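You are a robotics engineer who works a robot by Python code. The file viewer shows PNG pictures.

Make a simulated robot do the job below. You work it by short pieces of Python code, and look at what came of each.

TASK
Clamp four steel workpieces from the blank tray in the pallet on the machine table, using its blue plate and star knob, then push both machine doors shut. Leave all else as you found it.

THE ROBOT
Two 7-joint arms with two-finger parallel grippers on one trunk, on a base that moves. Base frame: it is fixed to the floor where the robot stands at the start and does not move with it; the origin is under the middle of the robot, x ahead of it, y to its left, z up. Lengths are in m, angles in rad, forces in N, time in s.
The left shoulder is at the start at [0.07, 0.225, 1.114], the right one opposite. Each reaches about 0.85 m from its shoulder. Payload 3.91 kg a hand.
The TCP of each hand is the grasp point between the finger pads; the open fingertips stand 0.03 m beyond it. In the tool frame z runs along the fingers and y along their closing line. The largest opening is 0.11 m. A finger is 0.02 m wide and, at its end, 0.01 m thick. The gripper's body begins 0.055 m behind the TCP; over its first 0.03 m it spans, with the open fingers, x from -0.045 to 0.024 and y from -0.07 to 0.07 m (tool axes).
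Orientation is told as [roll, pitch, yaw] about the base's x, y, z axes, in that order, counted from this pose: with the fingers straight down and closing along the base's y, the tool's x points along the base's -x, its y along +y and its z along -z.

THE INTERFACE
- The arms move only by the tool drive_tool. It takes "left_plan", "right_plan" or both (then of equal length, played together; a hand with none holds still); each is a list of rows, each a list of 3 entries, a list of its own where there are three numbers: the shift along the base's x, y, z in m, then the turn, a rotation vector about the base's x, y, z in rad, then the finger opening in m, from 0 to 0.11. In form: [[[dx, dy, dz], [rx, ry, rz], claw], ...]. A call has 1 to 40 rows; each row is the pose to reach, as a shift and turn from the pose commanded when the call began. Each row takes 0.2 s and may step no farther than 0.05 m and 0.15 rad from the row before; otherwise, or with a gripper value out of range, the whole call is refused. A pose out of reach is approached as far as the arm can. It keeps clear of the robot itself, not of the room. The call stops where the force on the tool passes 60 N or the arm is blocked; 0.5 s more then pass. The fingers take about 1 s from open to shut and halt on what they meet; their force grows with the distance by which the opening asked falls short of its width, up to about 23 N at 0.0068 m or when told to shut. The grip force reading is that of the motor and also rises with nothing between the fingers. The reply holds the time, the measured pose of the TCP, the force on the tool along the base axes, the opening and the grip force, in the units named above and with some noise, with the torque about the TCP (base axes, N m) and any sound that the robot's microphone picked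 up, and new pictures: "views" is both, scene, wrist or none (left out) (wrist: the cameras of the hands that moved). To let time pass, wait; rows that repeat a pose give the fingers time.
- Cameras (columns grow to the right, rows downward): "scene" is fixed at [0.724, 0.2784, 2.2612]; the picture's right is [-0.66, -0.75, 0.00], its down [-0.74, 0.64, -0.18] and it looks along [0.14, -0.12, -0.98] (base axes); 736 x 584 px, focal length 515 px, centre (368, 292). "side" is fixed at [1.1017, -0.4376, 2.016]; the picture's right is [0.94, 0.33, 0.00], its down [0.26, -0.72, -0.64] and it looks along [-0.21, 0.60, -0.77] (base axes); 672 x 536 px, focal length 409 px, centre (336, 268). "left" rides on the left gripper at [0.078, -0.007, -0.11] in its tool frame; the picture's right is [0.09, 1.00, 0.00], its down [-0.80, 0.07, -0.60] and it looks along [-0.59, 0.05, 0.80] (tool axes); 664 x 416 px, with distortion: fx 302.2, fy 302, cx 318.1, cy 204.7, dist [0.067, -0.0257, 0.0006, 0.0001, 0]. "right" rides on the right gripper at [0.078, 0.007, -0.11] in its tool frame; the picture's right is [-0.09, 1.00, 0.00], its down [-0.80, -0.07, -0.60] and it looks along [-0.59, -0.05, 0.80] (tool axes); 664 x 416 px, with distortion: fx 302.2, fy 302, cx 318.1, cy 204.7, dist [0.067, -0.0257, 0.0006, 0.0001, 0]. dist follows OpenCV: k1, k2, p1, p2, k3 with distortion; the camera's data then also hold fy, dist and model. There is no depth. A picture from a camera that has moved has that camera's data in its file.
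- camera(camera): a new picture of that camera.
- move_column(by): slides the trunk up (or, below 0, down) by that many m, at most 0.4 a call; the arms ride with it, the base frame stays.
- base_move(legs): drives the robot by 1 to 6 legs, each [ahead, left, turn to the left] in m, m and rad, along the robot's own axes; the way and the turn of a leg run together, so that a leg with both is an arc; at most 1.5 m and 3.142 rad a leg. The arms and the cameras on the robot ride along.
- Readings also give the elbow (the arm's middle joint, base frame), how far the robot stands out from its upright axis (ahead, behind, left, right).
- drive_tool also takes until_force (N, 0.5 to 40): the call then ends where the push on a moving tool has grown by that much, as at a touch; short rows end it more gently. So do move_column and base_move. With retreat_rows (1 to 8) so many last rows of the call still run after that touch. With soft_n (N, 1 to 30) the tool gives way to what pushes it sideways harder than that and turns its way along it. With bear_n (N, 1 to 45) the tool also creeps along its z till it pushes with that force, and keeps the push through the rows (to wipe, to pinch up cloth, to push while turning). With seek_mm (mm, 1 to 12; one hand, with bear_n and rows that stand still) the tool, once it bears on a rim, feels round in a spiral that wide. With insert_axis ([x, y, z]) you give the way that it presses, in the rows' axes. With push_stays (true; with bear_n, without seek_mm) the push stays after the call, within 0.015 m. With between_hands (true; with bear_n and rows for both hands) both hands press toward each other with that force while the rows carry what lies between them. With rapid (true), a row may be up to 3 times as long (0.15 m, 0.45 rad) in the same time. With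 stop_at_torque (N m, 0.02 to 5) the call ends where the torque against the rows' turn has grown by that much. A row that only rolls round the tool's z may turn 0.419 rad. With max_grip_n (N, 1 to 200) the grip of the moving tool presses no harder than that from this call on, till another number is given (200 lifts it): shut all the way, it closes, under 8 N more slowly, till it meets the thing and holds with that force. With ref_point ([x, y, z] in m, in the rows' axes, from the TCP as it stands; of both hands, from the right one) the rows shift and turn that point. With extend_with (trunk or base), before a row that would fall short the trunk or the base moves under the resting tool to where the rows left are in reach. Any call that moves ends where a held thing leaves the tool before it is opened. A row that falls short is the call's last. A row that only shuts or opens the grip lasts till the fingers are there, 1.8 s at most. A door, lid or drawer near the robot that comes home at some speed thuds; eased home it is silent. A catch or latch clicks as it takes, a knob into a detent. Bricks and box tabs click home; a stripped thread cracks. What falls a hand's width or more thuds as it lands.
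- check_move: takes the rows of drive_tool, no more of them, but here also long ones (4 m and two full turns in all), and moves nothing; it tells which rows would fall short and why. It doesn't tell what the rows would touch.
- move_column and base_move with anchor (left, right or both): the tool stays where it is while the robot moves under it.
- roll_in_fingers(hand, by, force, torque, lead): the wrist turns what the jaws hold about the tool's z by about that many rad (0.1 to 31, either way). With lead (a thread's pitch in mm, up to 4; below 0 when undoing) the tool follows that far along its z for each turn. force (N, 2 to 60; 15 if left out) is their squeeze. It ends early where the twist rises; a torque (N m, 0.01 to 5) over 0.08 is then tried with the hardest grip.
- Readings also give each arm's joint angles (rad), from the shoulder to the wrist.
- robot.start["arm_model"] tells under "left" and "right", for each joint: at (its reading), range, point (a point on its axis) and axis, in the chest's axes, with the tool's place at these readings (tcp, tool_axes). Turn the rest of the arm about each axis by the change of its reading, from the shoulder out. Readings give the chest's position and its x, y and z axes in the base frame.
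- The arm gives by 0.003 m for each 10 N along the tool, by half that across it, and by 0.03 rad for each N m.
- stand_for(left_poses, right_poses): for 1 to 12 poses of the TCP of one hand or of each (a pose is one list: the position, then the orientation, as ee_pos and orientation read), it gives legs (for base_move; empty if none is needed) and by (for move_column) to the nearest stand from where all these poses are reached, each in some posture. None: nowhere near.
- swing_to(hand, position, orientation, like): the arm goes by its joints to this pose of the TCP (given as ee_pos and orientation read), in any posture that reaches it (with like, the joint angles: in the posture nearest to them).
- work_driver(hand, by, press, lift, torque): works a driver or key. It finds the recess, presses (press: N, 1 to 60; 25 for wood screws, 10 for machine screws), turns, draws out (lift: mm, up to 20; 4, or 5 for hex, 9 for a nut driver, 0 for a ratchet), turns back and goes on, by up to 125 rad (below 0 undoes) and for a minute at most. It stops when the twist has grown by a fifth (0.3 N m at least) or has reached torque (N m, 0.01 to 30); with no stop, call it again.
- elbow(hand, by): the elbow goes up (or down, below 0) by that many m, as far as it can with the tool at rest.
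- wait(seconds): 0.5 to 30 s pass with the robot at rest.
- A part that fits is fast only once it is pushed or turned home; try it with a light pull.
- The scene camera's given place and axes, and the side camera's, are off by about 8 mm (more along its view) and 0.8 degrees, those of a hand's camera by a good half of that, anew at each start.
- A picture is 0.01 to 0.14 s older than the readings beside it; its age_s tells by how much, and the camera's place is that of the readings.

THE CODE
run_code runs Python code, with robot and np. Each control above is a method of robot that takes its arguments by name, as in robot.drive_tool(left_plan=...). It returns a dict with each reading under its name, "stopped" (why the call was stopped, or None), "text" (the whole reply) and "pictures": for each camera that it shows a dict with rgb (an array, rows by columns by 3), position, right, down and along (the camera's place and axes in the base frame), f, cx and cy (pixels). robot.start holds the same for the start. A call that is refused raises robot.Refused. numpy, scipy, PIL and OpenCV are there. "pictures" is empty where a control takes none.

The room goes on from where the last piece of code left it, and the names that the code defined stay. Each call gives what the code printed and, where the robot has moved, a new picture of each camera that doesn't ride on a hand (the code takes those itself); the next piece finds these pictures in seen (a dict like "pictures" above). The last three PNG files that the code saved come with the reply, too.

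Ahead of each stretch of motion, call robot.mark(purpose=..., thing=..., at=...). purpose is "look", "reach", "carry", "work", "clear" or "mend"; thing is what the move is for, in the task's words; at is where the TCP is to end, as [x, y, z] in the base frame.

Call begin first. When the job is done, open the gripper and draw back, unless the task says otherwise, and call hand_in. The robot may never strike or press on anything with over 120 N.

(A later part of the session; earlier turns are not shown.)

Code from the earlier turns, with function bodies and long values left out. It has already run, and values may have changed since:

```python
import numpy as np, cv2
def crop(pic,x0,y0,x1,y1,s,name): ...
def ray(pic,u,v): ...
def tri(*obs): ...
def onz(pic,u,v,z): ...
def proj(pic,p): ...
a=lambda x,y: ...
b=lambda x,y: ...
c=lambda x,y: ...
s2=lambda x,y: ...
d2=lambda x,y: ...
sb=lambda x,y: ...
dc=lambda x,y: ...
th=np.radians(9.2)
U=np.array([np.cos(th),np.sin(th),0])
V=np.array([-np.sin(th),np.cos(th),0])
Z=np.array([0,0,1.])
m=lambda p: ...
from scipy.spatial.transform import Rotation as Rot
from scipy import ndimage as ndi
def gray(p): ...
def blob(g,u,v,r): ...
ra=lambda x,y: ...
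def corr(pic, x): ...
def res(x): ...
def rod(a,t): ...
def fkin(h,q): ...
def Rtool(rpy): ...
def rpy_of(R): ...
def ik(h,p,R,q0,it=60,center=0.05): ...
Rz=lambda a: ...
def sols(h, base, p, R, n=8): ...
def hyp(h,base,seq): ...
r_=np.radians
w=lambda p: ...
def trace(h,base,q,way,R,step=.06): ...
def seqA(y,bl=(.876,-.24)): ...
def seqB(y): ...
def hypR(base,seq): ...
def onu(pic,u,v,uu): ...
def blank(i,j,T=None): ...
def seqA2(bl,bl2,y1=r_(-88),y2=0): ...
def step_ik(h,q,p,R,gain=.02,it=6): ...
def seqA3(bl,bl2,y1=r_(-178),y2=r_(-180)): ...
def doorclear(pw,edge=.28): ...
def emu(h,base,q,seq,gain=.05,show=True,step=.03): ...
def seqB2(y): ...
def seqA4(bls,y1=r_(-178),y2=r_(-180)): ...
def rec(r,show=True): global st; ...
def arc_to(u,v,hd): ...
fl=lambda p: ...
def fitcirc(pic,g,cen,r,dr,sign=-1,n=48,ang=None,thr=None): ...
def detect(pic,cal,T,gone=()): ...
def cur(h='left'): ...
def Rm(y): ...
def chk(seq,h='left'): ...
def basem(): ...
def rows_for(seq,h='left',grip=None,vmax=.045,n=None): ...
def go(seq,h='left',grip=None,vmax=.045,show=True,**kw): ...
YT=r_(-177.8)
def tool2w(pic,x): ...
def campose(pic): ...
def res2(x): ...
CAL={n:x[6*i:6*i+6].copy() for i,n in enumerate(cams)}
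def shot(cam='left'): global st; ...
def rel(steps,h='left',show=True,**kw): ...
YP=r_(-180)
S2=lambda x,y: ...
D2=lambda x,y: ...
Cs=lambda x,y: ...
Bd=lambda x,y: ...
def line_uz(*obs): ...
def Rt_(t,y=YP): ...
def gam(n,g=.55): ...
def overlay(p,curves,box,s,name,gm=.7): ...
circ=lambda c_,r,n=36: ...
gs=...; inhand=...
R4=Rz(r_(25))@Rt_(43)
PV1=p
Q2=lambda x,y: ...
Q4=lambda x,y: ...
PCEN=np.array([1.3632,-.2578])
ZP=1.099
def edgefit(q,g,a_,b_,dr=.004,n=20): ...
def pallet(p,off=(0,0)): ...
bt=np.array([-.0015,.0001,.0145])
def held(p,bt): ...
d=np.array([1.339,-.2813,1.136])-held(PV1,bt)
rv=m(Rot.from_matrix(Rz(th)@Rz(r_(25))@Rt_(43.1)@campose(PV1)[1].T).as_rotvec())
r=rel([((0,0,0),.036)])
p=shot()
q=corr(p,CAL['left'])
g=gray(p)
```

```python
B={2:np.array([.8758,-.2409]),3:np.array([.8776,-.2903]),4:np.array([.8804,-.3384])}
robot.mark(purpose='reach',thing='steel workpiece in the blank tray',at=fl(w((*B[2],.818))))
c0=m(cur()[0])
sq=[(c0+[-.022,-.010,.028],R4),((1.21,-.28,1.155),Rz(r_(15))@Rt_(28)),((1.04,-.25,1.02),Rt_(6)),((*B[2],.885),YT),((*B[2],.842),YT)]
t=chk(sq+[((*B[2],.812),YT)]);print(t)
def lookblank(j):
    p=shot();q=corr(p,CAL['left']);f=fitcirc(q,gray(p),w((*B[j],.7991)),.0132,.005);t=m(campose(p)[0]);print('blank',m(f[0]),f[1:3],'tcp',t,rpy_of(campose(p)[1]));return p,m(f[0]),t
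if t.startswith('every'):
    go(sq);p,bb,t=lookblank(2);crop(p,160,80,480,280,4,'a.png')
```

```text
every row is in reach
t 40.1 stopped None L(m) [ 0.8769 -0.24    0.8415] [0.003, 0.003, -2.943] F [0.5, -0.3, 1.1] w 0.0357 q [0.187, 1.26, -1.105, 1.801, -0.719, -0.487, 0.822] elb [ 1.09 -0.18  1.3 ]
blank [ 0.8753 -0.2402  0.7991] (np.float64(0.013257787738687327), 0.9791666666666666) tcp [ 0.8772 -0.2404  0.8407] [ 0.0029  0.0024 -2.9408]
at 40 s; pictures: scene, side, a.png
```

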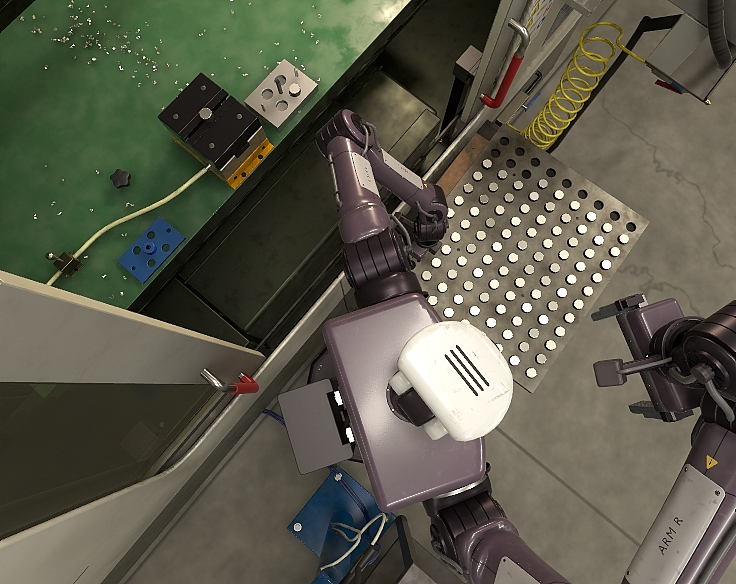

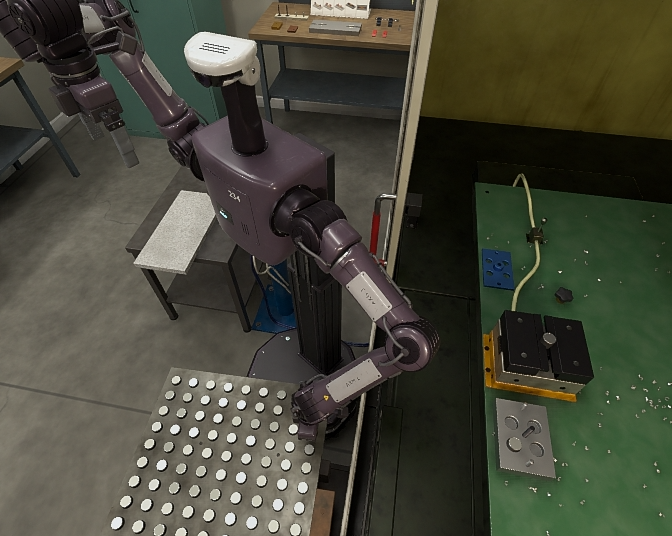

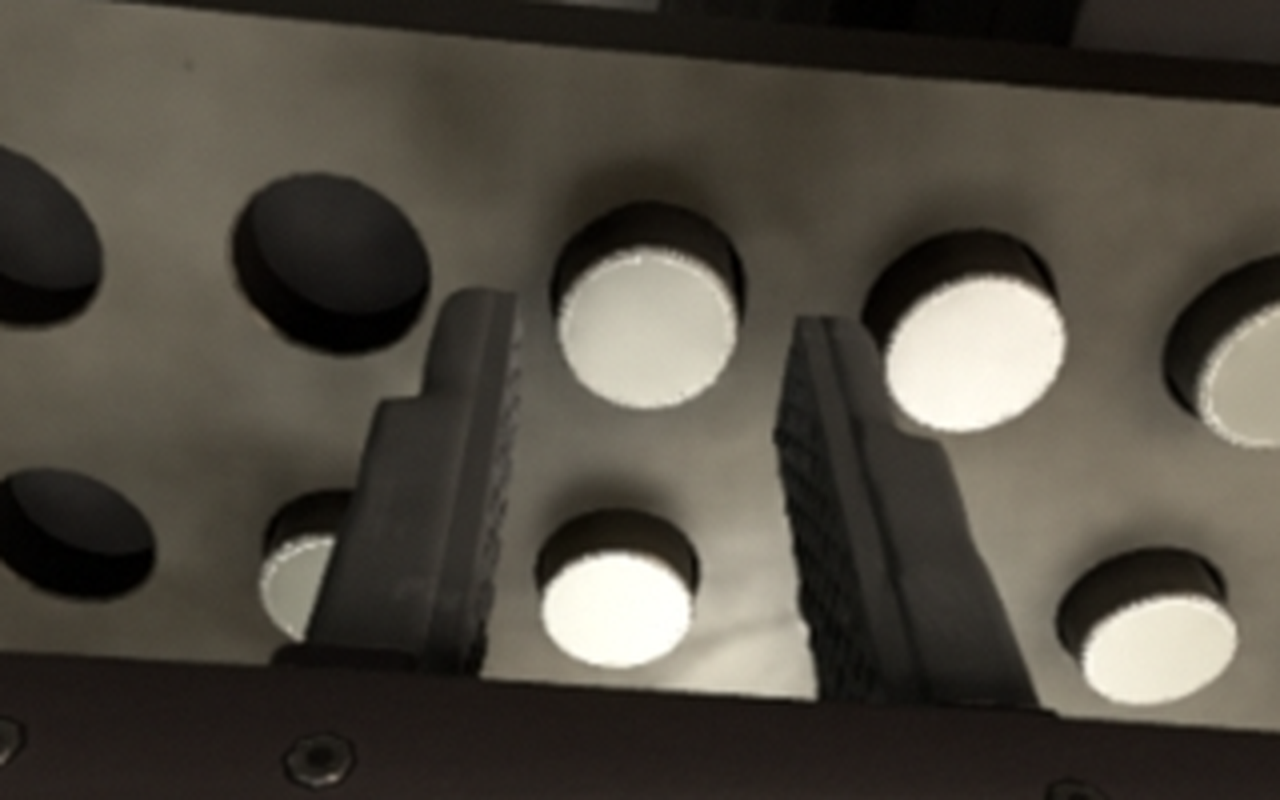

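```python
d=bb-t
r=rel([((d[0],d[1]+.0004,-z),) for z in (.004,.009,.014,.019,.022,.024,.026,.028,.030)],until_force=3)
p,bb,t=lookblank(2)
r=rel([((0,0,.0004),0.)]);print(r['left_grasp_force'],r['left_moment'])
p=shot();gs=np.array([0,0,campose(p)[0][2]-.7991]);print(inhand(p,gs));crop(p,240,110,400,250,6,'a.png')
r=rel([((0,0,z),) for z in (.003,.008,.014,.021,.026)]);print(r['left_grasp_force'],r['left_moment'])
p=shot();print(inhand(p,gs));crop(p,240,110,400,250,6,'b.png')
```

```text
t 42.1 stopped stopped in row 7 (left hand): the force on the tool changed by as much as was asked; the commanded pose now lies on the row's line, as far along as the tool got L(m) [ 0.8742 -0.2384  0.8195] [0.001, 0.003, -2.943] F [0.7, -0.2, 0.2] w 0.0357 q [0.18, 1.204, -1.119, 1.728, -0.686, -0.489, 0.778] elb [ 1.08 -0.19  1.28]
blank [ 0.8755 -0.2405  0.7991] (np.float64(0.013338650722394716), 0.9791666666666666) tcp [ 0.8763 -0.2402  0.8203] [-0.0002  0.0021 -2.942 ]
t 42.8 stopped None L(m) [ 0.8739 -0.2407  0.8202] [0.001, 0.003, -2.943] F [0.1, -0.4, -0.4] w 0.0259 q [0.182, 1.203, -1.117, 1.726, -0.689, -0.487, 0.778] elb [ 1.08 -0.18  1.28]
23.2 [-0.01, 0.0, -0.06]
(array([0.0006, 0.0001, 0.0199]), (np.float64(0.013178127069242172), 0.9583333333333334), array([323.1642, 177.9773]))
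t 44.2 stopped None L(m) [ 0.8728 -0.24    0.8481] [0.002, 0.0, -2.942] F [-0.2, 0.8, -0.9] w 0.0264 q [0.188, 1.267, -1.093, 1.82, -0.742, -0.492, 0.838] elb [ 1.09 -0.18  1.3 ]
22.4 [-0.02, 0.01, 0.03]
(array([0.0005, 0.0001, 0.0199]), (np.float64(0.013195551924551761), 0.9583333333333334), array([323.0788, 178.0972]))
at 44 s; pictures: scene, side, a.png, b.png
```

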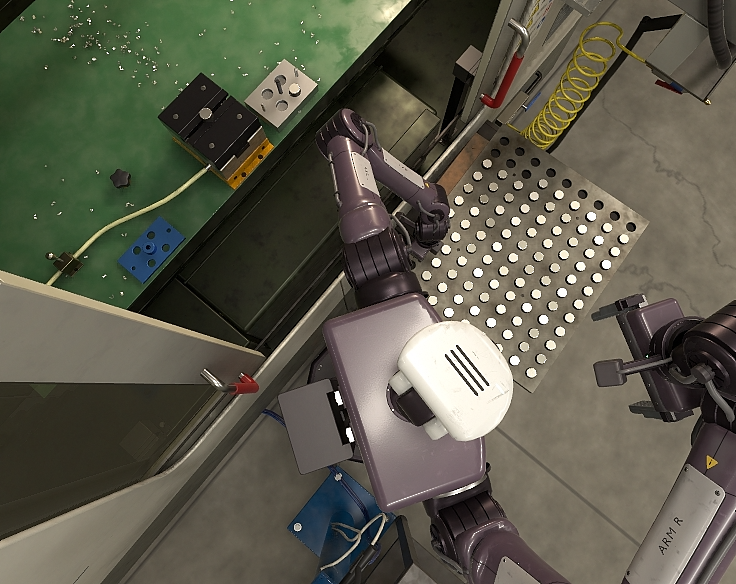

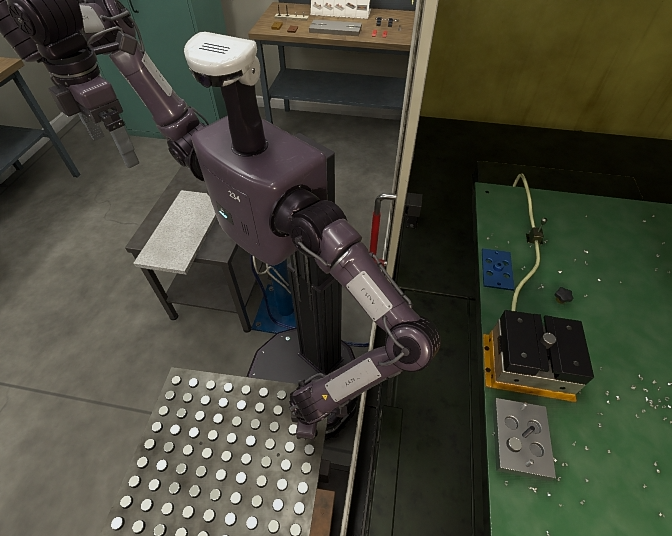

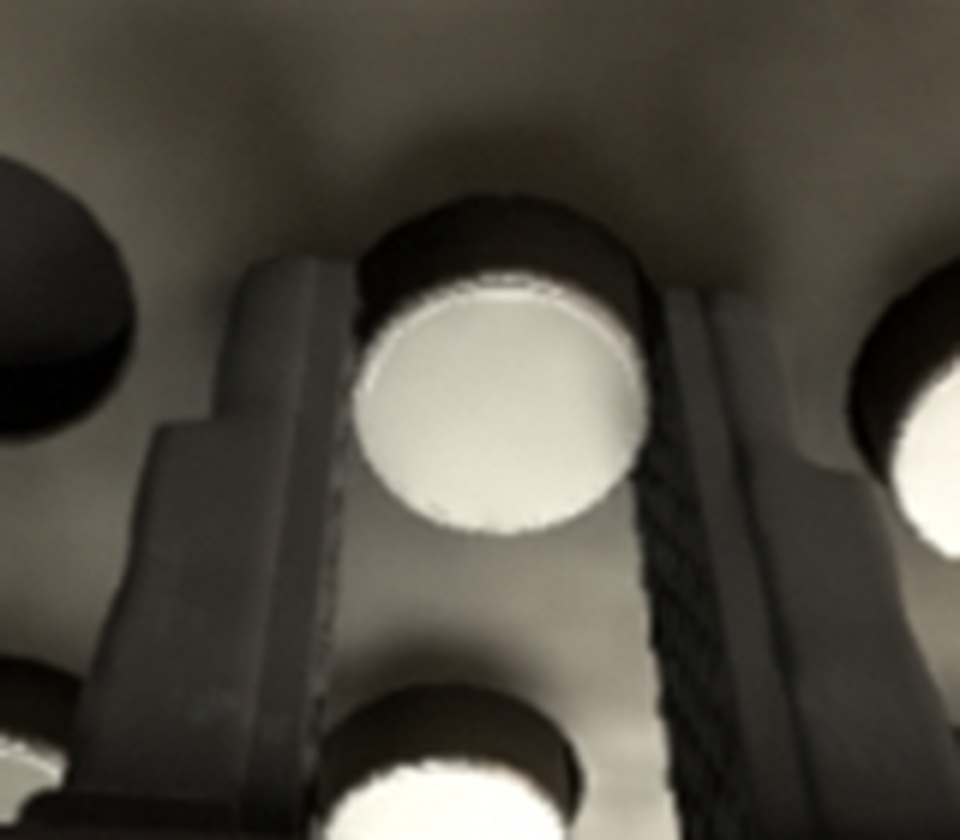

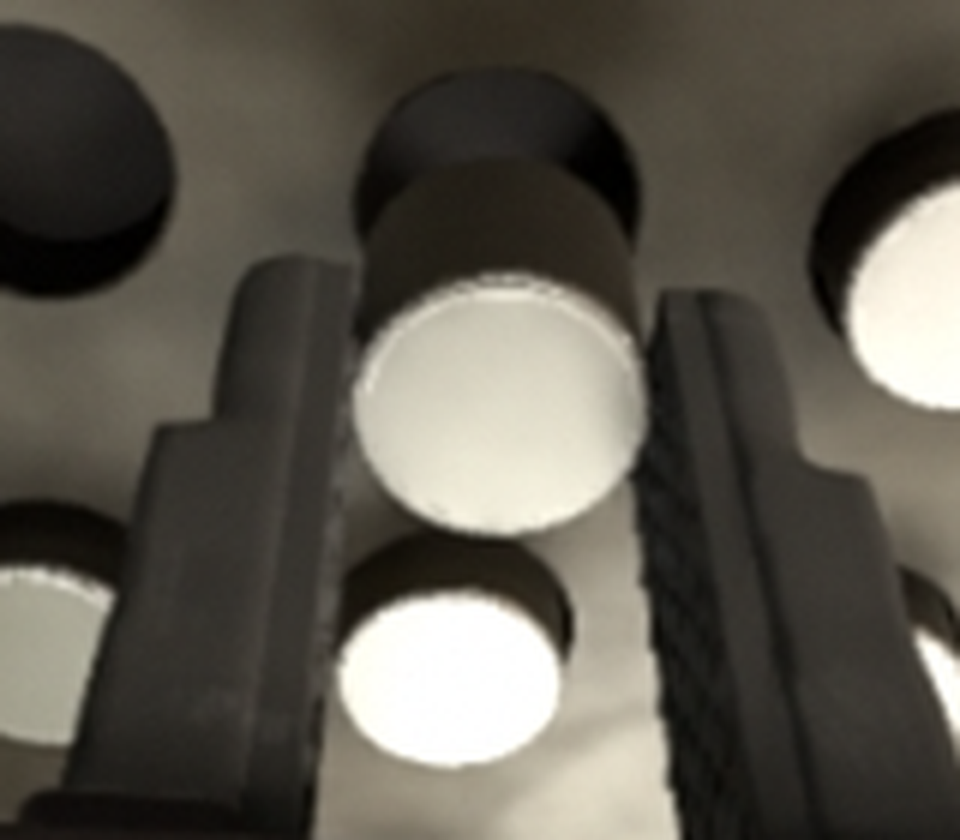

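```python
robot.mark(purpose='carry',thing='steel workpiece to the pallet',at=fl(w((1.387,-.282,1.131))))
c0=m(cur()[0])
r=go([((c0[0]+.002,c0[1],.88),YT),((.895,-.245,.945),YT)],vmax=.024);print(r['left_grasp_force'],r['left_moment'])
p=shot();print(inhand(p,gs));crop(p,240,110,400,250,6,'b.png')
```

```text
t 45.8 stopped None L(m) [ 0.8962 -0.2444  0.9438] [0.002, 0.002, -2.942] F [0.5, -0.1, -0.8] w 0.0264 q [0.213, 1.569, -1.016, 2.11, -0.845, -0.382, 0.998] elb [ 1.12 -0.18  1.39]
22.9 [0.05, -0.01, -0.01]
(array([0.0006, 0.0001, 0.0199]), (np.float64(0.013144909396508687), 0.8958333333333334), array([323.1195, 177.9957]))
at 46 s; pictures: scene, side, b.png
```

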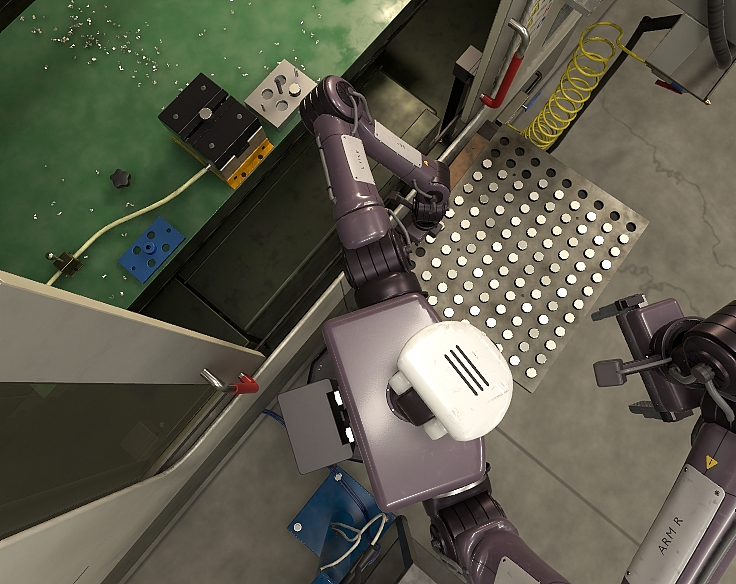

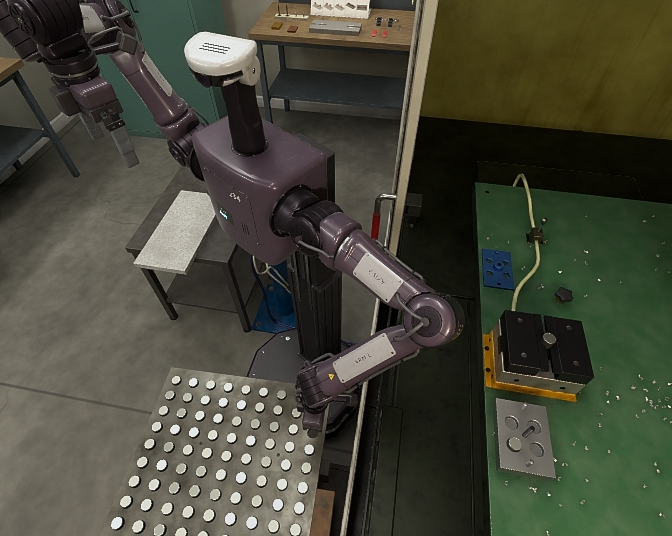

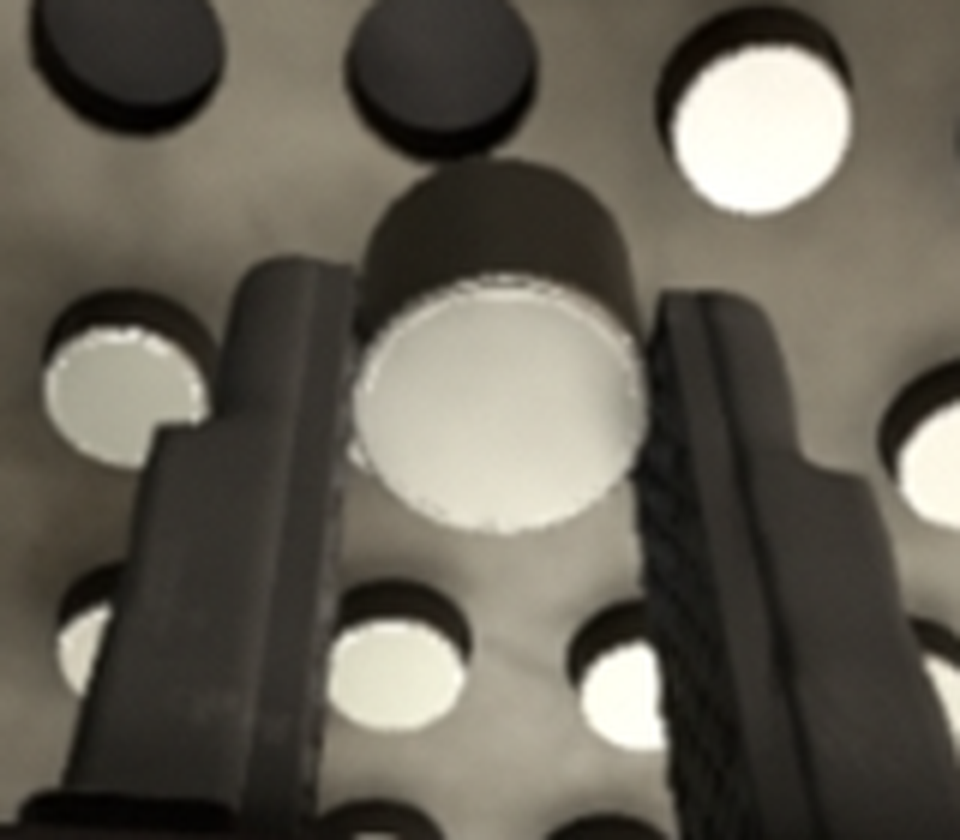

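```python
PCEN=np.array([1.3638,-.2578])
def pocket(su,sv): return PCEN+[su*.024+sv*.00015,sv*.024-su*.00015]
h=pocket(1,-1)-[.001,0]
r=go([((1.07,-.26,1.07),YT),((1.27,-.28,1.19),YP),((h[0]-.008,h[1],1.205),YP),((*h,1.185),YP),((*h,1.153),YP)],vmax=.025);print(r['left_grasp_force'],r['left_moment'])
p=shot();ih=inhand(p,gs);bt=ih[0];print(ih,held(p,bt),rpy_of(campose(p)[1]));pallet(p);crop(p,160,30,480,270,4,'b.png')
```

```text
t 52.2 stopped None L(m) [ 1.3839 -0.2833  1.1523] [-0.006, 0.006, -2.979] F [0.3, 0.4, -1.2] w 0.0264 q [0.293, 2.093, -1.681, 1.103, -0.349, 0.942, 0.225] elb [ 1.12 -0.12  1.53]
22.6 [0.0, 0.03, 0.0]
(array([0.0005, 0.0001, 0.0199]), (np.float64(0.013098666963982271), 0.8333333333333334), array([323.1122, 178.196 ])) [ 1.3873 -0.2819  1.1312] [-0.0056  0.0081 -2.9788]
farL 1.4200(0.1)  farR 1.4191(0.1)  nearL 1.3118(0.1)  nearR 1.3077(2.4)  leftF -0.1836(0.1)  leftN -0.1834(0.6)  rightF -0.3315(0.1)  rightN -0.3320(2.5)  
(-1, 1) [ 1.3421 -0.2343  1.099 ] [0.0148 0.5   ]  (1, 1) [ 1.3893 -0.2338  1.099 ] [0.015  0.9167]  (1, -1) [ 1.3879 -0.2814  1.099 ] [0.0152 0.6458]  (-1, -1) [ 1.3406 -0.2815  1.099 ] [0.0144 0.5625]
at 52 s; pictures: scene, side, b.png
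```

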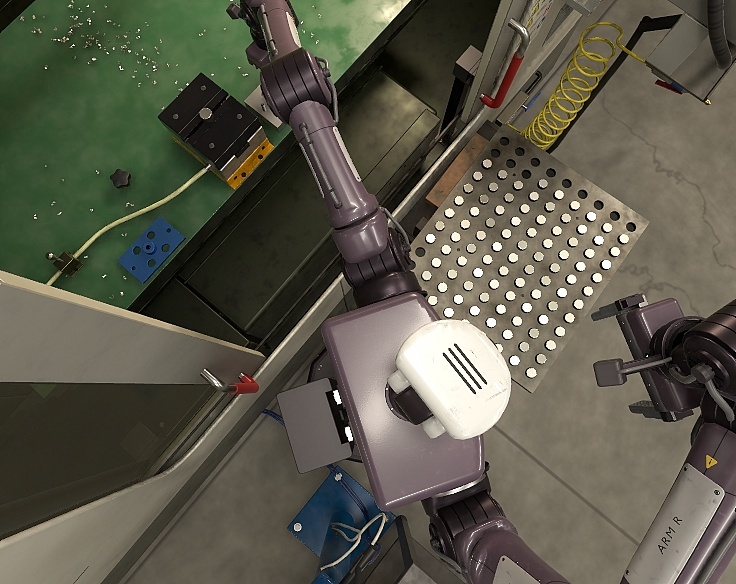

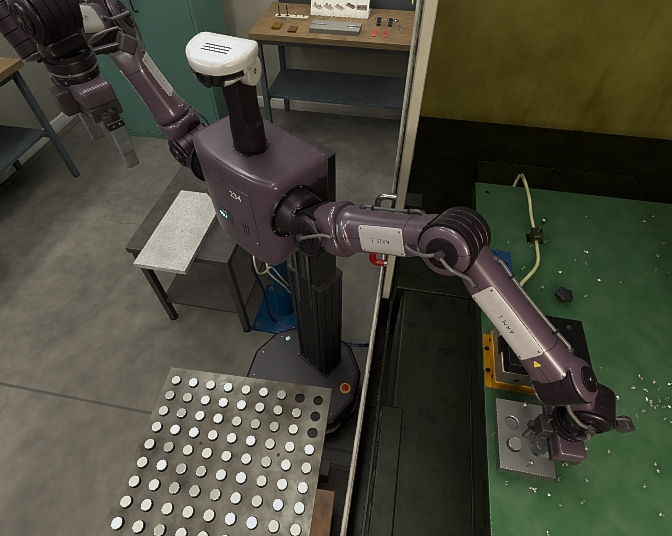

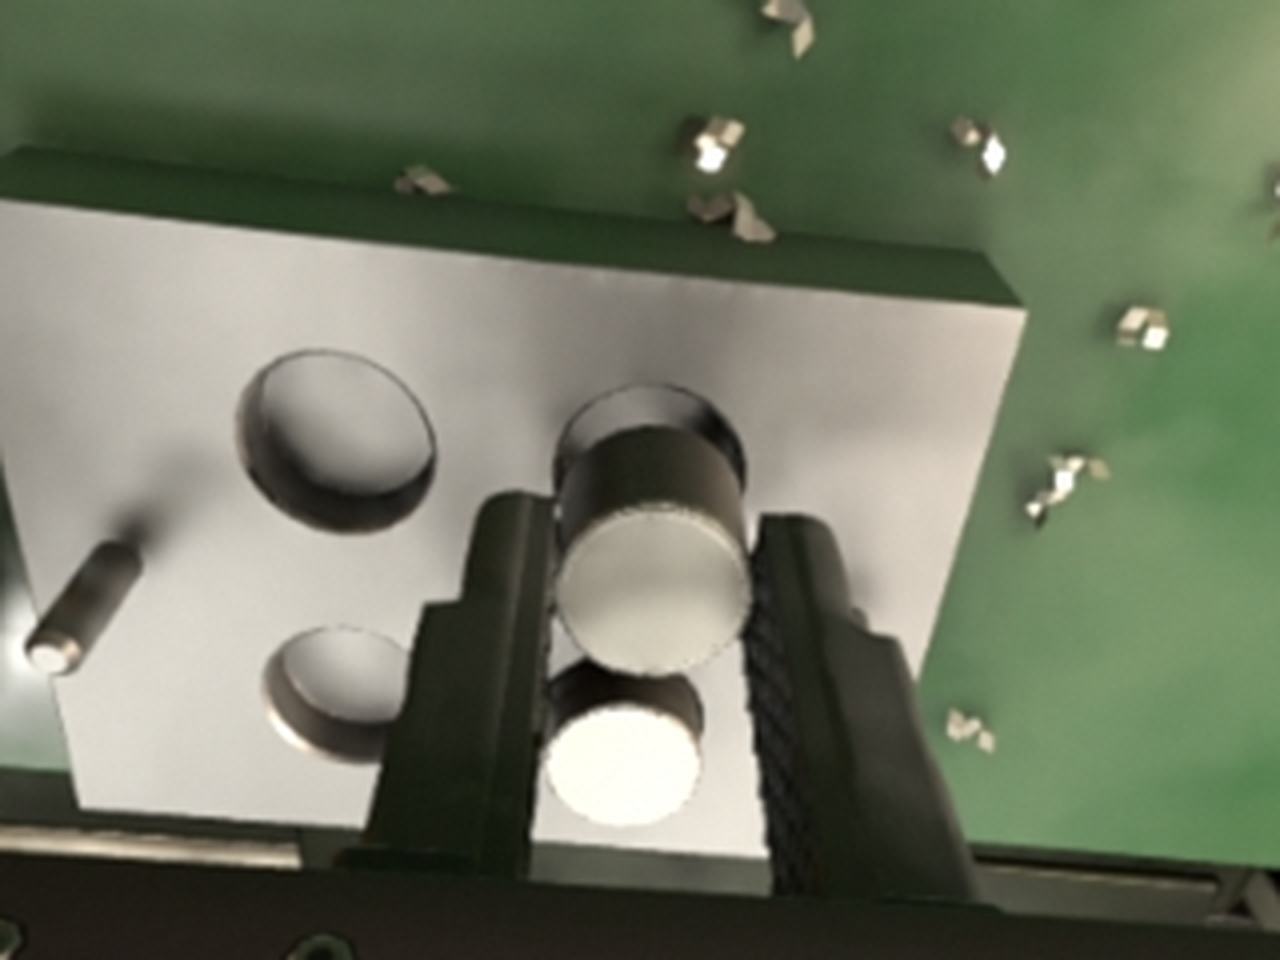

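```python
def level(p,y=YP,bias=(.001,.002)):
    return m(Rot.from_matrix(Rtool([*bias,y+th])@campose(p)[1].T).as_rotvec())
rv=level(p)
r=rel([((.001,.0002,-z),None,rv) for z in (.003,.007,.011,.015,.018,.020,.022,.024,.026)],until_force=4)
p=shot();print(inhand(p,gs),held(p,bt),r['left_moment'],r.get('heard'));pallet(p);crop(p,160,30,480,270,4,'b.png')
```

```text
t 53.6 stopped stopped in row 5 (left hand): the force on the tool changed by as much as was asked; the commanded pose now lies on the row's line, as far along as the tool got L(m) [ 1.388  -0.283   1.1424] [0.002, -0.007, -2.984] F [0.1, -0.7, -0.8] w 0.0264 q [0.321, 2.061, -1.71, 1.072, -0.335, 0.951, 0.22] elb [ 1.12 -0.12  1.52]
(array([0.0006, 0.0001, 0.0199]), (np.float64(0.013060135220934996), 0.7916666666666666), array([323.2199, 178.052 ])) [ 1.3888 -0.2825  1.1221] [0.02, 0.02, 0.0] None
farL 1.4191(0.1)  farR 1.4183(0.1)  nearL 1.3101(0.1)  nearR 1.3101(0.3)  leftF -0.1837(0.1)  leftN -0.1833(1.1)  rightF -0.3319(0.1)  rightN -0.3312(2.2)  
(-1, 1) [ 1.3418 -0.2341  1.099 ] [0.0145 0.6875]  (1, 1) [ 1.3884 -0.2339  1.099 ] [0.015  0.9167]  (1, -1) [ 1.3883 -0.2823  1.099 ] [0.0144 0.6042]  (-1, -1) [ 1.3406 -0.2814  1.099 ] [0.0145 0.6458]
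at 54 s; pictures: scene, side, b.png
```

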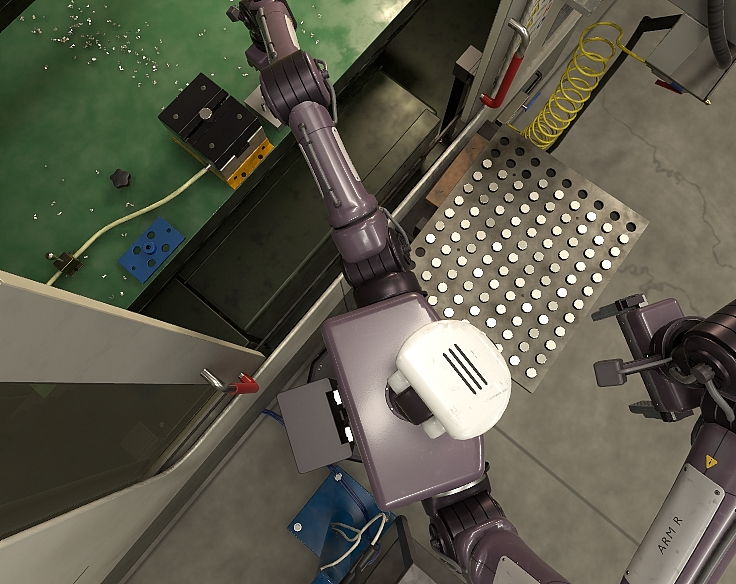

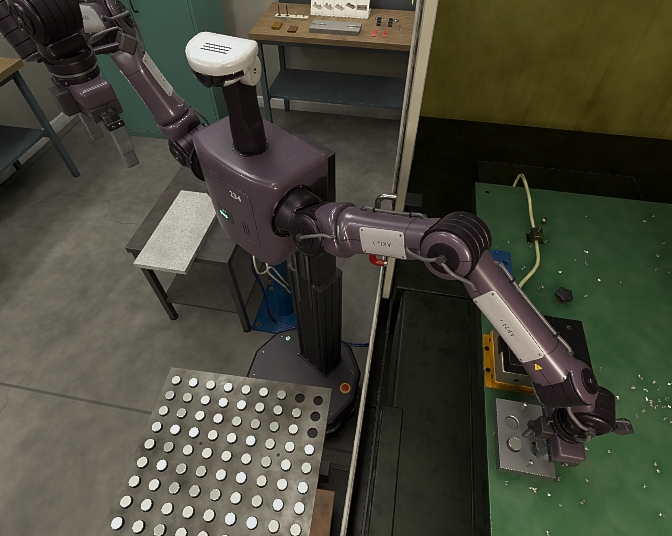

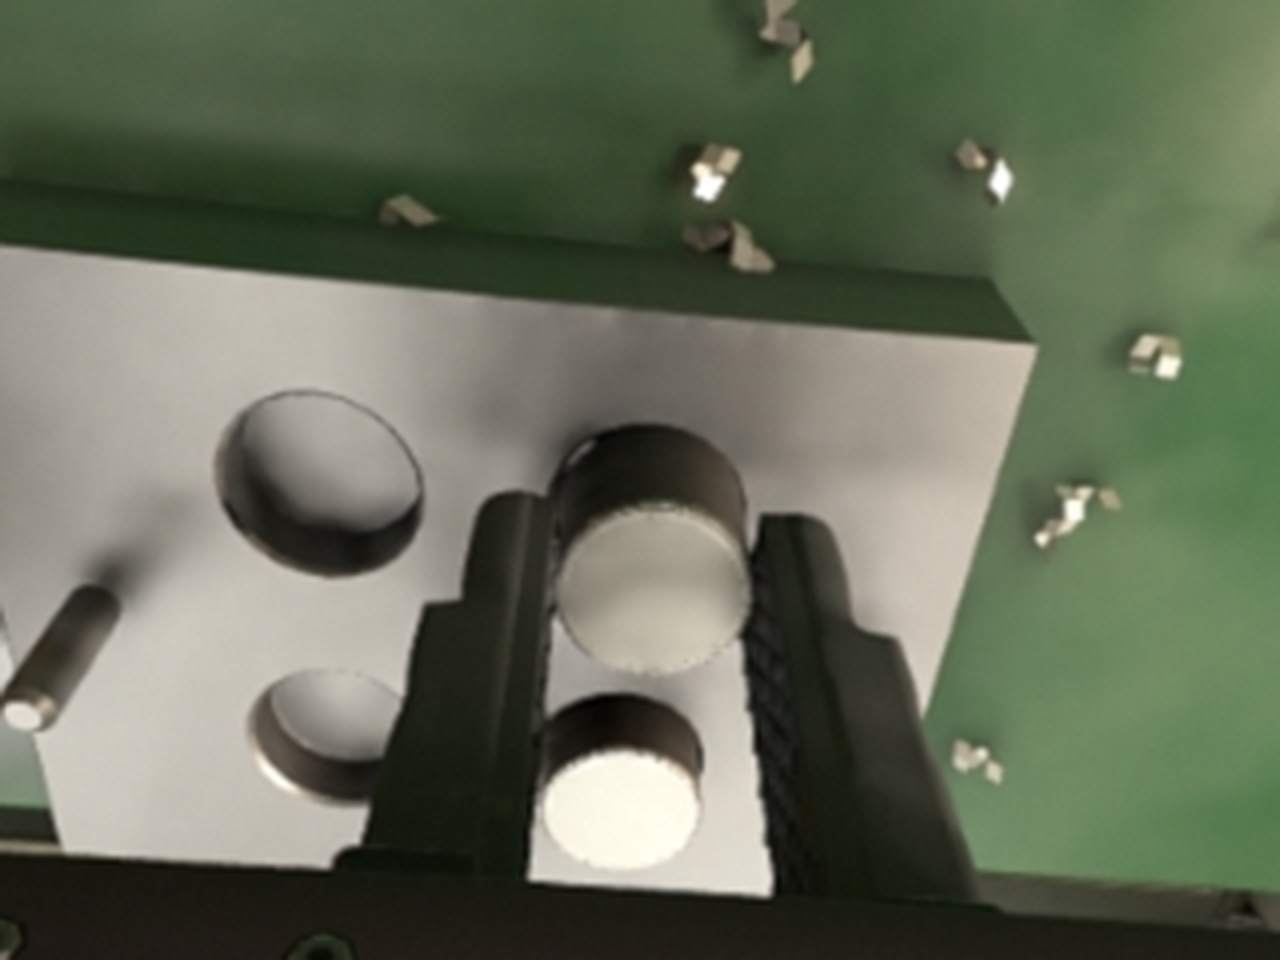

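```python
r=rel([((-.001,.0007,-z),) for z in (0,.002,.005,.008,.011,.013,.015,.017)],until_force=6)
p=shot();print(inhand(p,gs),held(p,bt),r['left_moment'],r.get('heard'));pallet(p);crop(p,160,30,480,270,4,'b.png')
```

```text
t 59.7 stopped stopped in row 8 (left hand): the force on the tool changed by as much as was asked; the commanded pose now lies on the row's line, as far along as the tool got L(m) [ 1.3855 -0.2822  1.1311] [0.0, -0.007, -2.984] F [-1.0, 0.6, 1.3] w 0.0264 q [0.34, 2.039, -1.728, 1.065, -0.328, 0.934, 0.223] elb [ 1.13 -0.12  1.51]
(array([0.0007, 0.0002, 0.0199]), (np.float64(0.013069668510082939), 0.8333333333333334), array([323.3197, 177.8237])) [ 1.3886 -0.283   1.1093] [0.02, 0.04, 0.0] None
farL 1.4201(0.1)  farR 1.4194(0.1)  nearL 1.3093(1.8)  nearR 1.3089(2.1)  leftF -0.1858(0.1)  leftN -0.1854(1.7)  rightF -0.3331(0.1)  rightN -0.3320(2.3)  
(-1, 1) [ 1.3421 -0.2347  1.099 ] [0.0146 0.75  ]  (1, 1) [ 1.3895 -0.2355  1.099 ] [0.0149 0.8333]  (1, -1) [ 1.3897 -0.283   1.099 ] [0.0144 0.625 ]  (-1, -1) [ 1.3403 -0.2824  1.099 ] [0.016  0.5833]
at 60 s; pictures: scene, side, b.png
```

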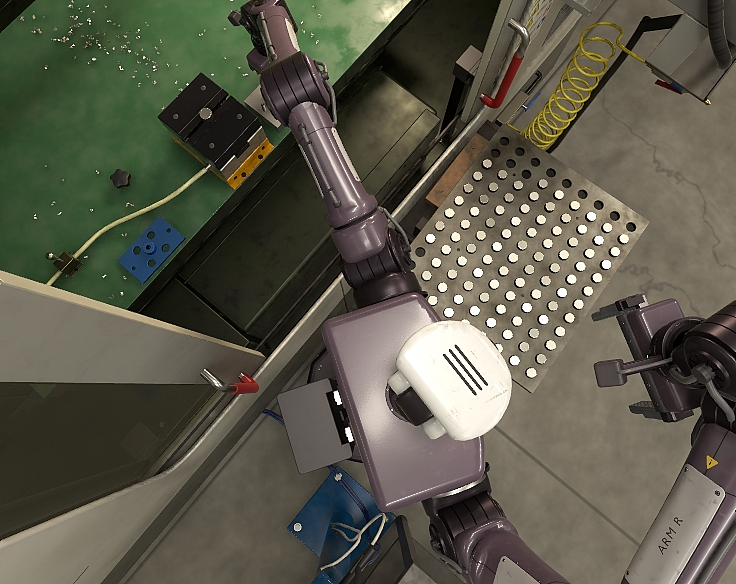

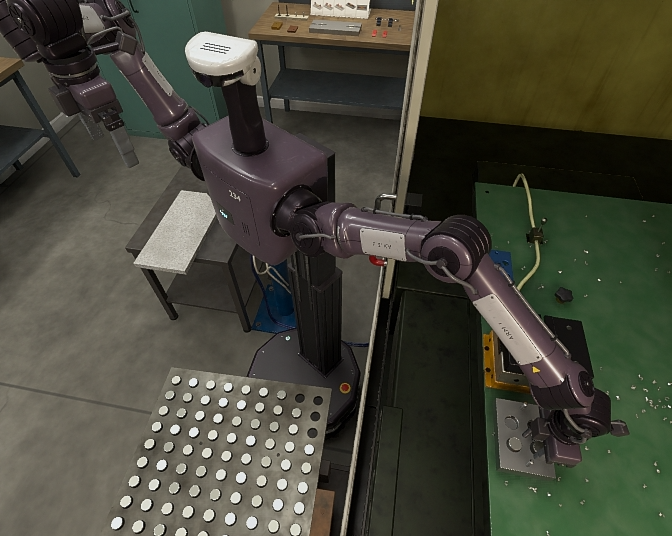

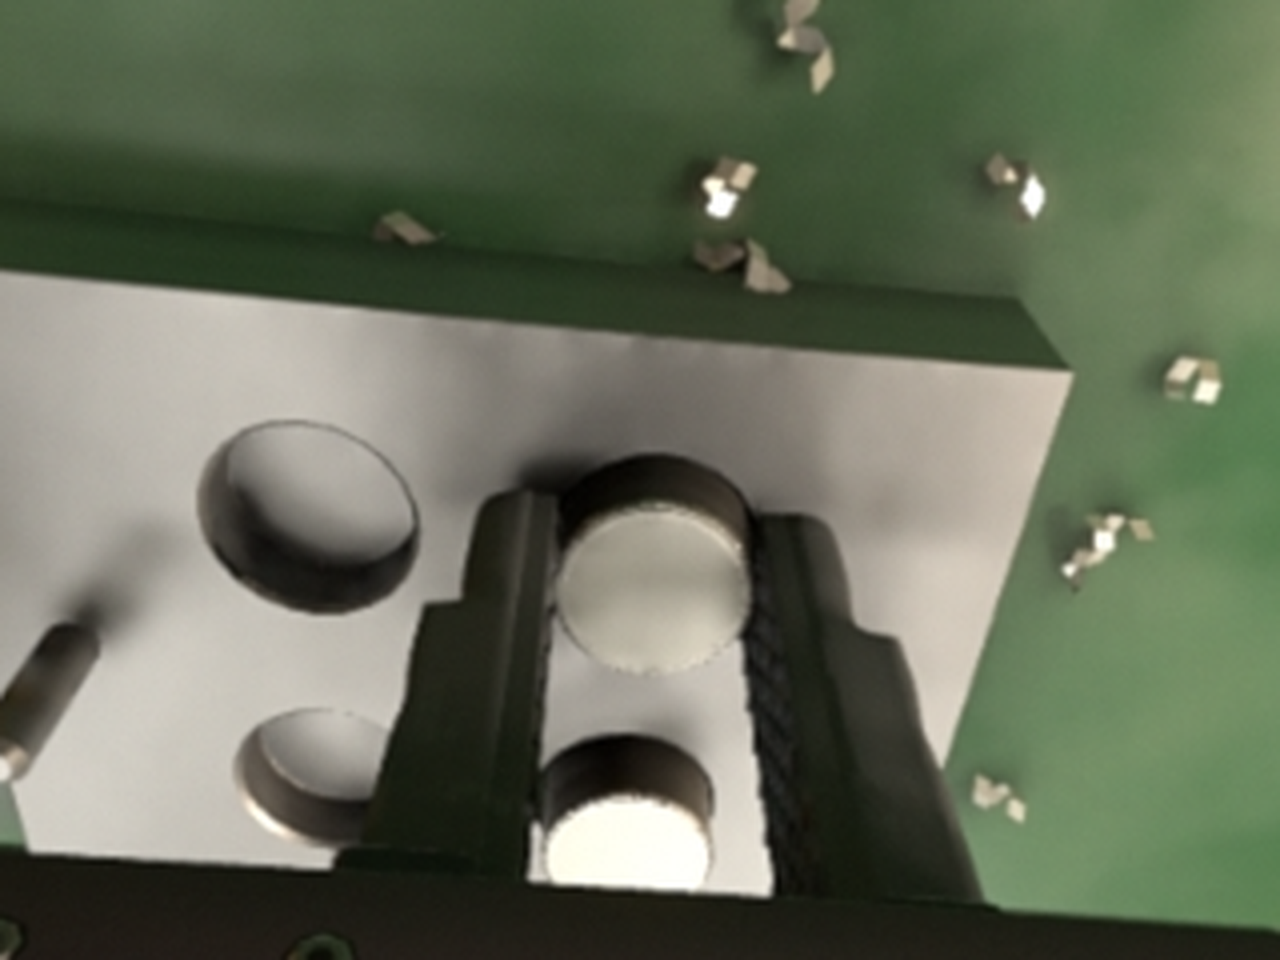

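```python
def release_up(z=.068):
    robot.mark(purpose='clear',thing='steel workpiece in the pallet',at=fl(cur()[0]+[0,0,z]))
    return rel([((0,0,0),.036)]+[((0,0,z*k),) for k in (.15,.5,.85,1)])
def to_blank(j):
    robot.mark(purpose='reach',thing='steel workpiece in the blank tray',at=fl(w((*B[j],.82))))
    c0=m(cur()[0])
    sq=[((1.27,c0[1],1.19),YP),((1.05,-.26,1.03),YT),((*B[j],.885),YT),((*B[j],.842),YT)]
    t=chk(sq+[((*B[j],.815),YT)]);print(t);assert t.startswith('every')
    go(sq);return lookblank(j)
r=release_up();p=shot();crop(p,160,30,480,270,4,'b.png')
p,bb,t=to_blank(3);crop(p,160,80,480,280,3,'a.png')
```

```text
t 61.7 stopped None L(m) [ 1.3878 -0.2821  1.1977] [0.0, -0.004, -2.984] F [-1.3, -0.1, -0.4] w 0.0362 q [0.257, 2.169, -1.649, 1.103, -0.365, 1.03, 0.202] elb [ 1.11 -0.12  1.55]
every row is in reach
t 65.7 stopped None L(m) [ 0.8774 -0.289   0.8419] [0.004, 0.001, -2.945] F [0.2, -0.7, 0.1] w 0.0362 q [0.251, 1.222, -1.051, 1.674, -0.81, -0.414, 0.77] elb [ 1.09 -0.19  1.29]
blank [ 0.8783 -0.2879  0.7991] (np.float64(0.013174935302867398), 1.0) tcp [ 0.8792 -0.2882  0.841 ] [ 0.0031  0.0012 -2.9458]
at 66 s; pictures: scene, side, b.png, a.png
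```

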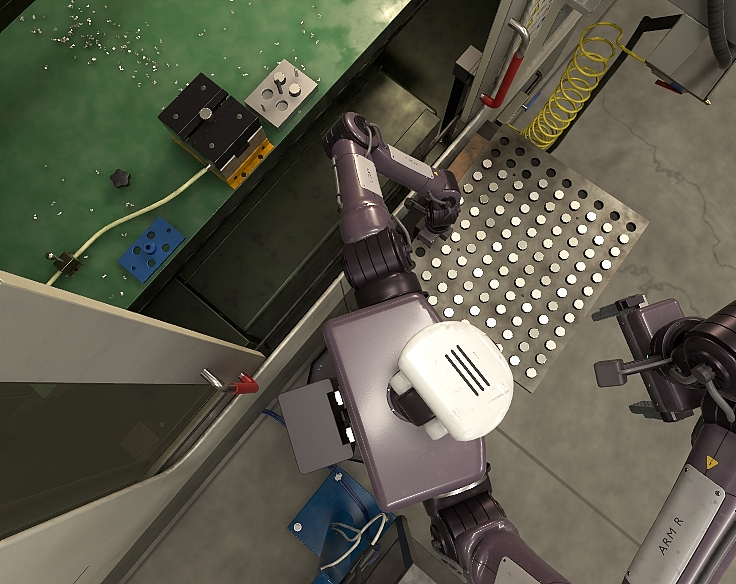

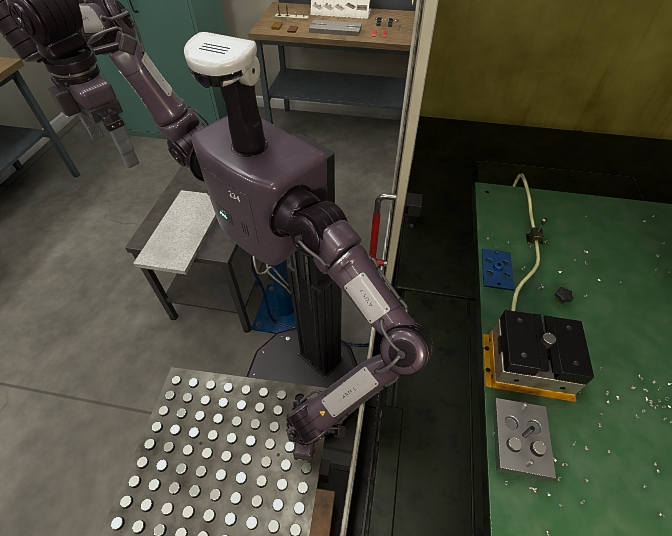

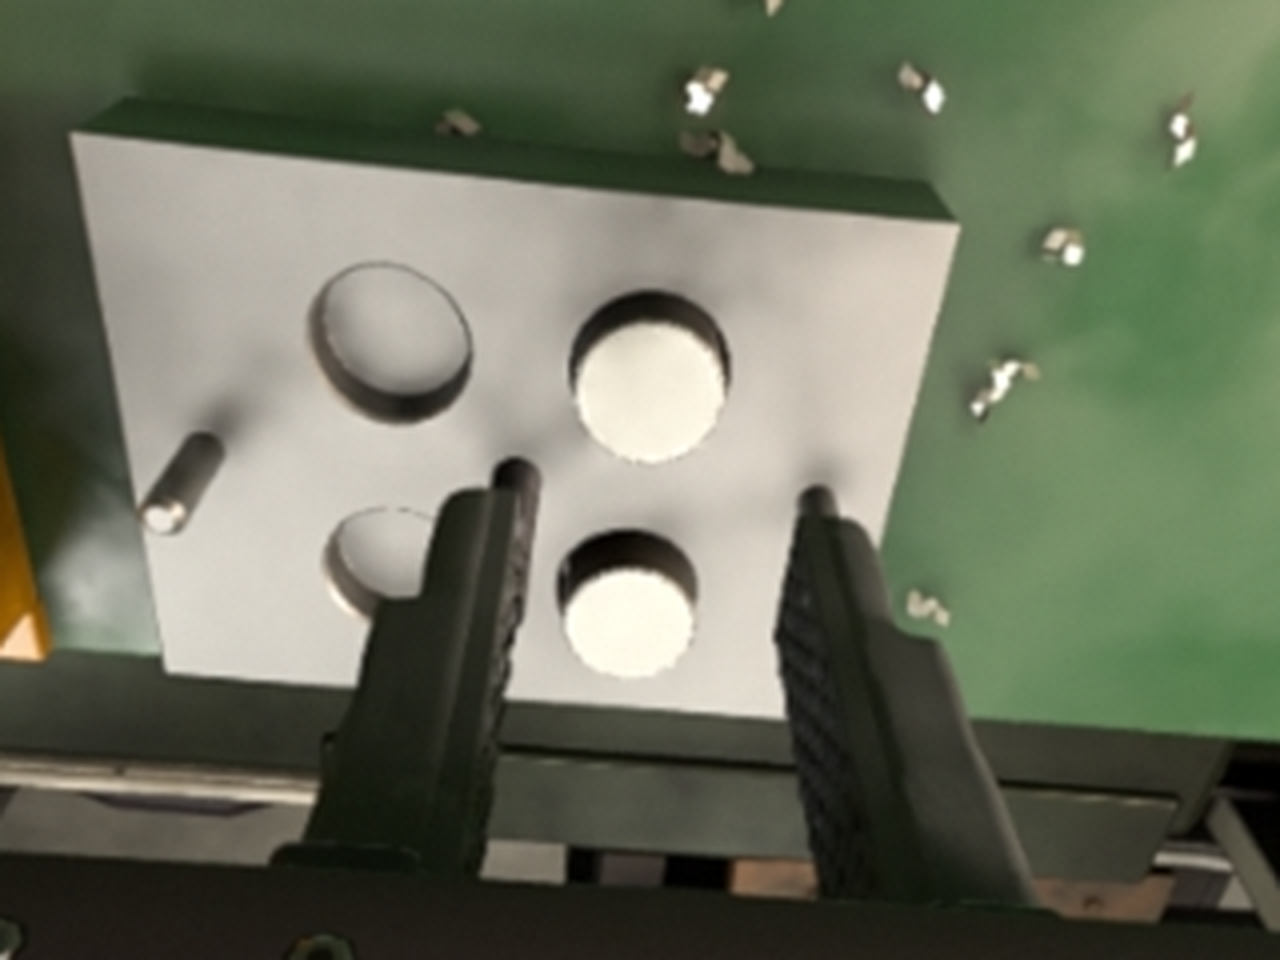

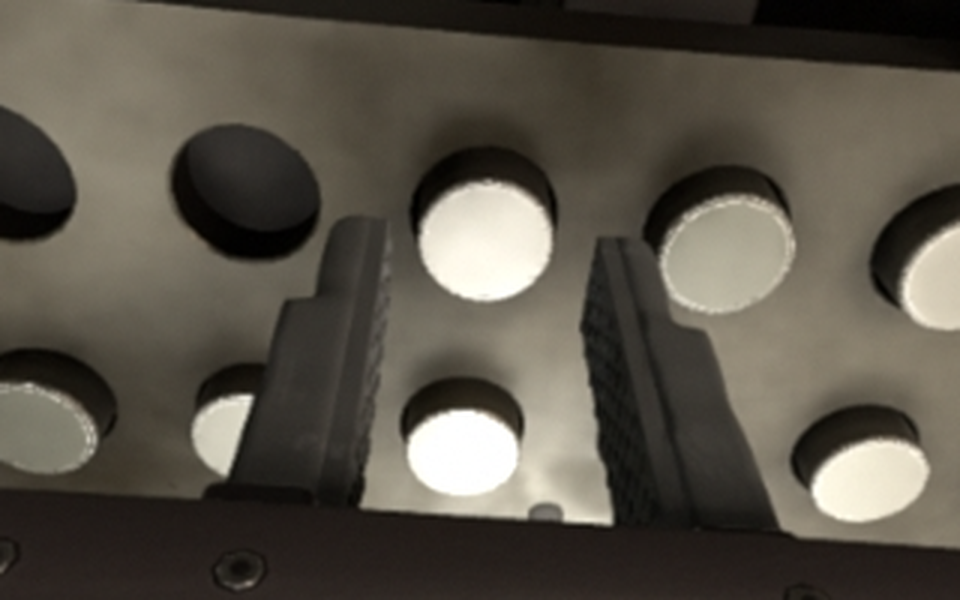

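```python
def grab_and_carry(bb,t,su,sv):
    d=bb-t
    r=rel([((d[0],d[1]+.0002,-z),) for z in (.004,.009,.014,.019,.022,.024,.026,.028)],until_force=3)
    assert .817<r['left_ee_pos'][2]<.822
    r=rel([((0,0,.0003),0.)]);assert .025<r['left_width']<.0275
    h=pocket(su,sv)-[.001,0]
    robot.mark(purpose='carry',thing='steel workpiece to the pallet',at=fl(w((*h,1.131))))
    r=rel([((0,0,z),) for z in (.003,.008,.014,.021,.026)])
    p=shot();ih=inhand(p,gs);print(ih);assert np.linalg.norm(ih[0][:2])<.002
    c0=m(cur()[0])
    r=go([((c0[0]+.004,c0[1],.885),YT),((1.07,-.27,1.07),YT),((1.26,h[1]-.005,1.19),YP),((h[0]-.008,h[1],1.205),YP),((*h,1.185),YP),((*h,1.151),YP)],vmax=.025)
    p=shot();ih=inhand(p,gs);print(ih,held(p,ih[0]),rpy_of(campose(p)[1]));pallet(p);crop(p,100,30,540,300,3,'b.png');return p,ih[0]
p,bt=grab_and_carry(bb,t,1,1)
```

```text
t 67.6 stopped stopped in row 7 (left hand): the force on the tool changed by as much as was asked; the commanded pose now lies on the row's line, as far along as the tool got L(m) [ 0.8765 -0.29    0.82  ] [0.002, 0.0, -2.945] F [-0.2, 0.3, -0.1] w 0.0362 q [0.246, 1.162, -1.065, 1.597, -0.777, -0.417, 0.724] elb [ 1.07 -0.19  1.27]
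t 68.9 stopped None L(m) [ 0.876  -0.29    0.8202] [0.002, 0.0, -2.945] F [0.3, 0.3, -0.1] w 0.0262 q [0.248, 1.162, -1.065, 1.595, -0.78, -0.415, 0.724] elb [ 1.07 -0.19  1.28]
t 70.3 stopped None L(m) [ 0.8735 -0.2905  0.8455] [0.002, 0.0, -2.945] F [-0.5, -0.1, -1.2] w 0.0262 q [0.251, 1.223, -1.04, 1.684, -0.826, -0.417, 0.778] elb [ 1.09 -0.19  1.29]
(array([0.0011, 0.0001, 0.0199]), (np.float64(0.01311488481872258), 1.0), array([323.2047, 177.1318]))
t 76.9 stopped None L(m) [ 1.3887 -0.2336  1.1523] [0.005, -0.003, -2.984] F [0.7, -0.5, -0.3] w 0.0262 q [0.419, 2.182, -1.815, 1.213, -0.335, 0.894, 0.157] elb [ 1.12 -0.09  1.54]
(array([0.0013, 0.0002, 0.0199]), (np.float64(0.012920406214037538), 0.9375), array([323.4525, 176.9471])) [ 1.392  -0.2339  1.1309] [ 0.0054 -0.0008 -2.9808]
farL 1.4205(0.1)  farR 1.4198(0.1)  nearL 1.3102(0.7)  nearR 1.3116(0.1)  leftF -0.1836(0.1)  leftN -0.1830(0.1)  rightF -0.3311(0.5)  rightN -0.3305(0.3)  
(-1, 1) [ 1.3423 -0.2337  1.099 ] [0.0144 0.8333]  (1, 1) [ 1.3866 -0.2346  1.099 ] [0.0153 0.6667]  (1, -1) [ 1.3881 -0.282   1.099 ] [0.0161 0.5417]  (-1, -1) [ 1.3401 -0.2815  1.099 ] [0.0153 0.4583]
at 77 s; pictures: scene, side, b.png
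```

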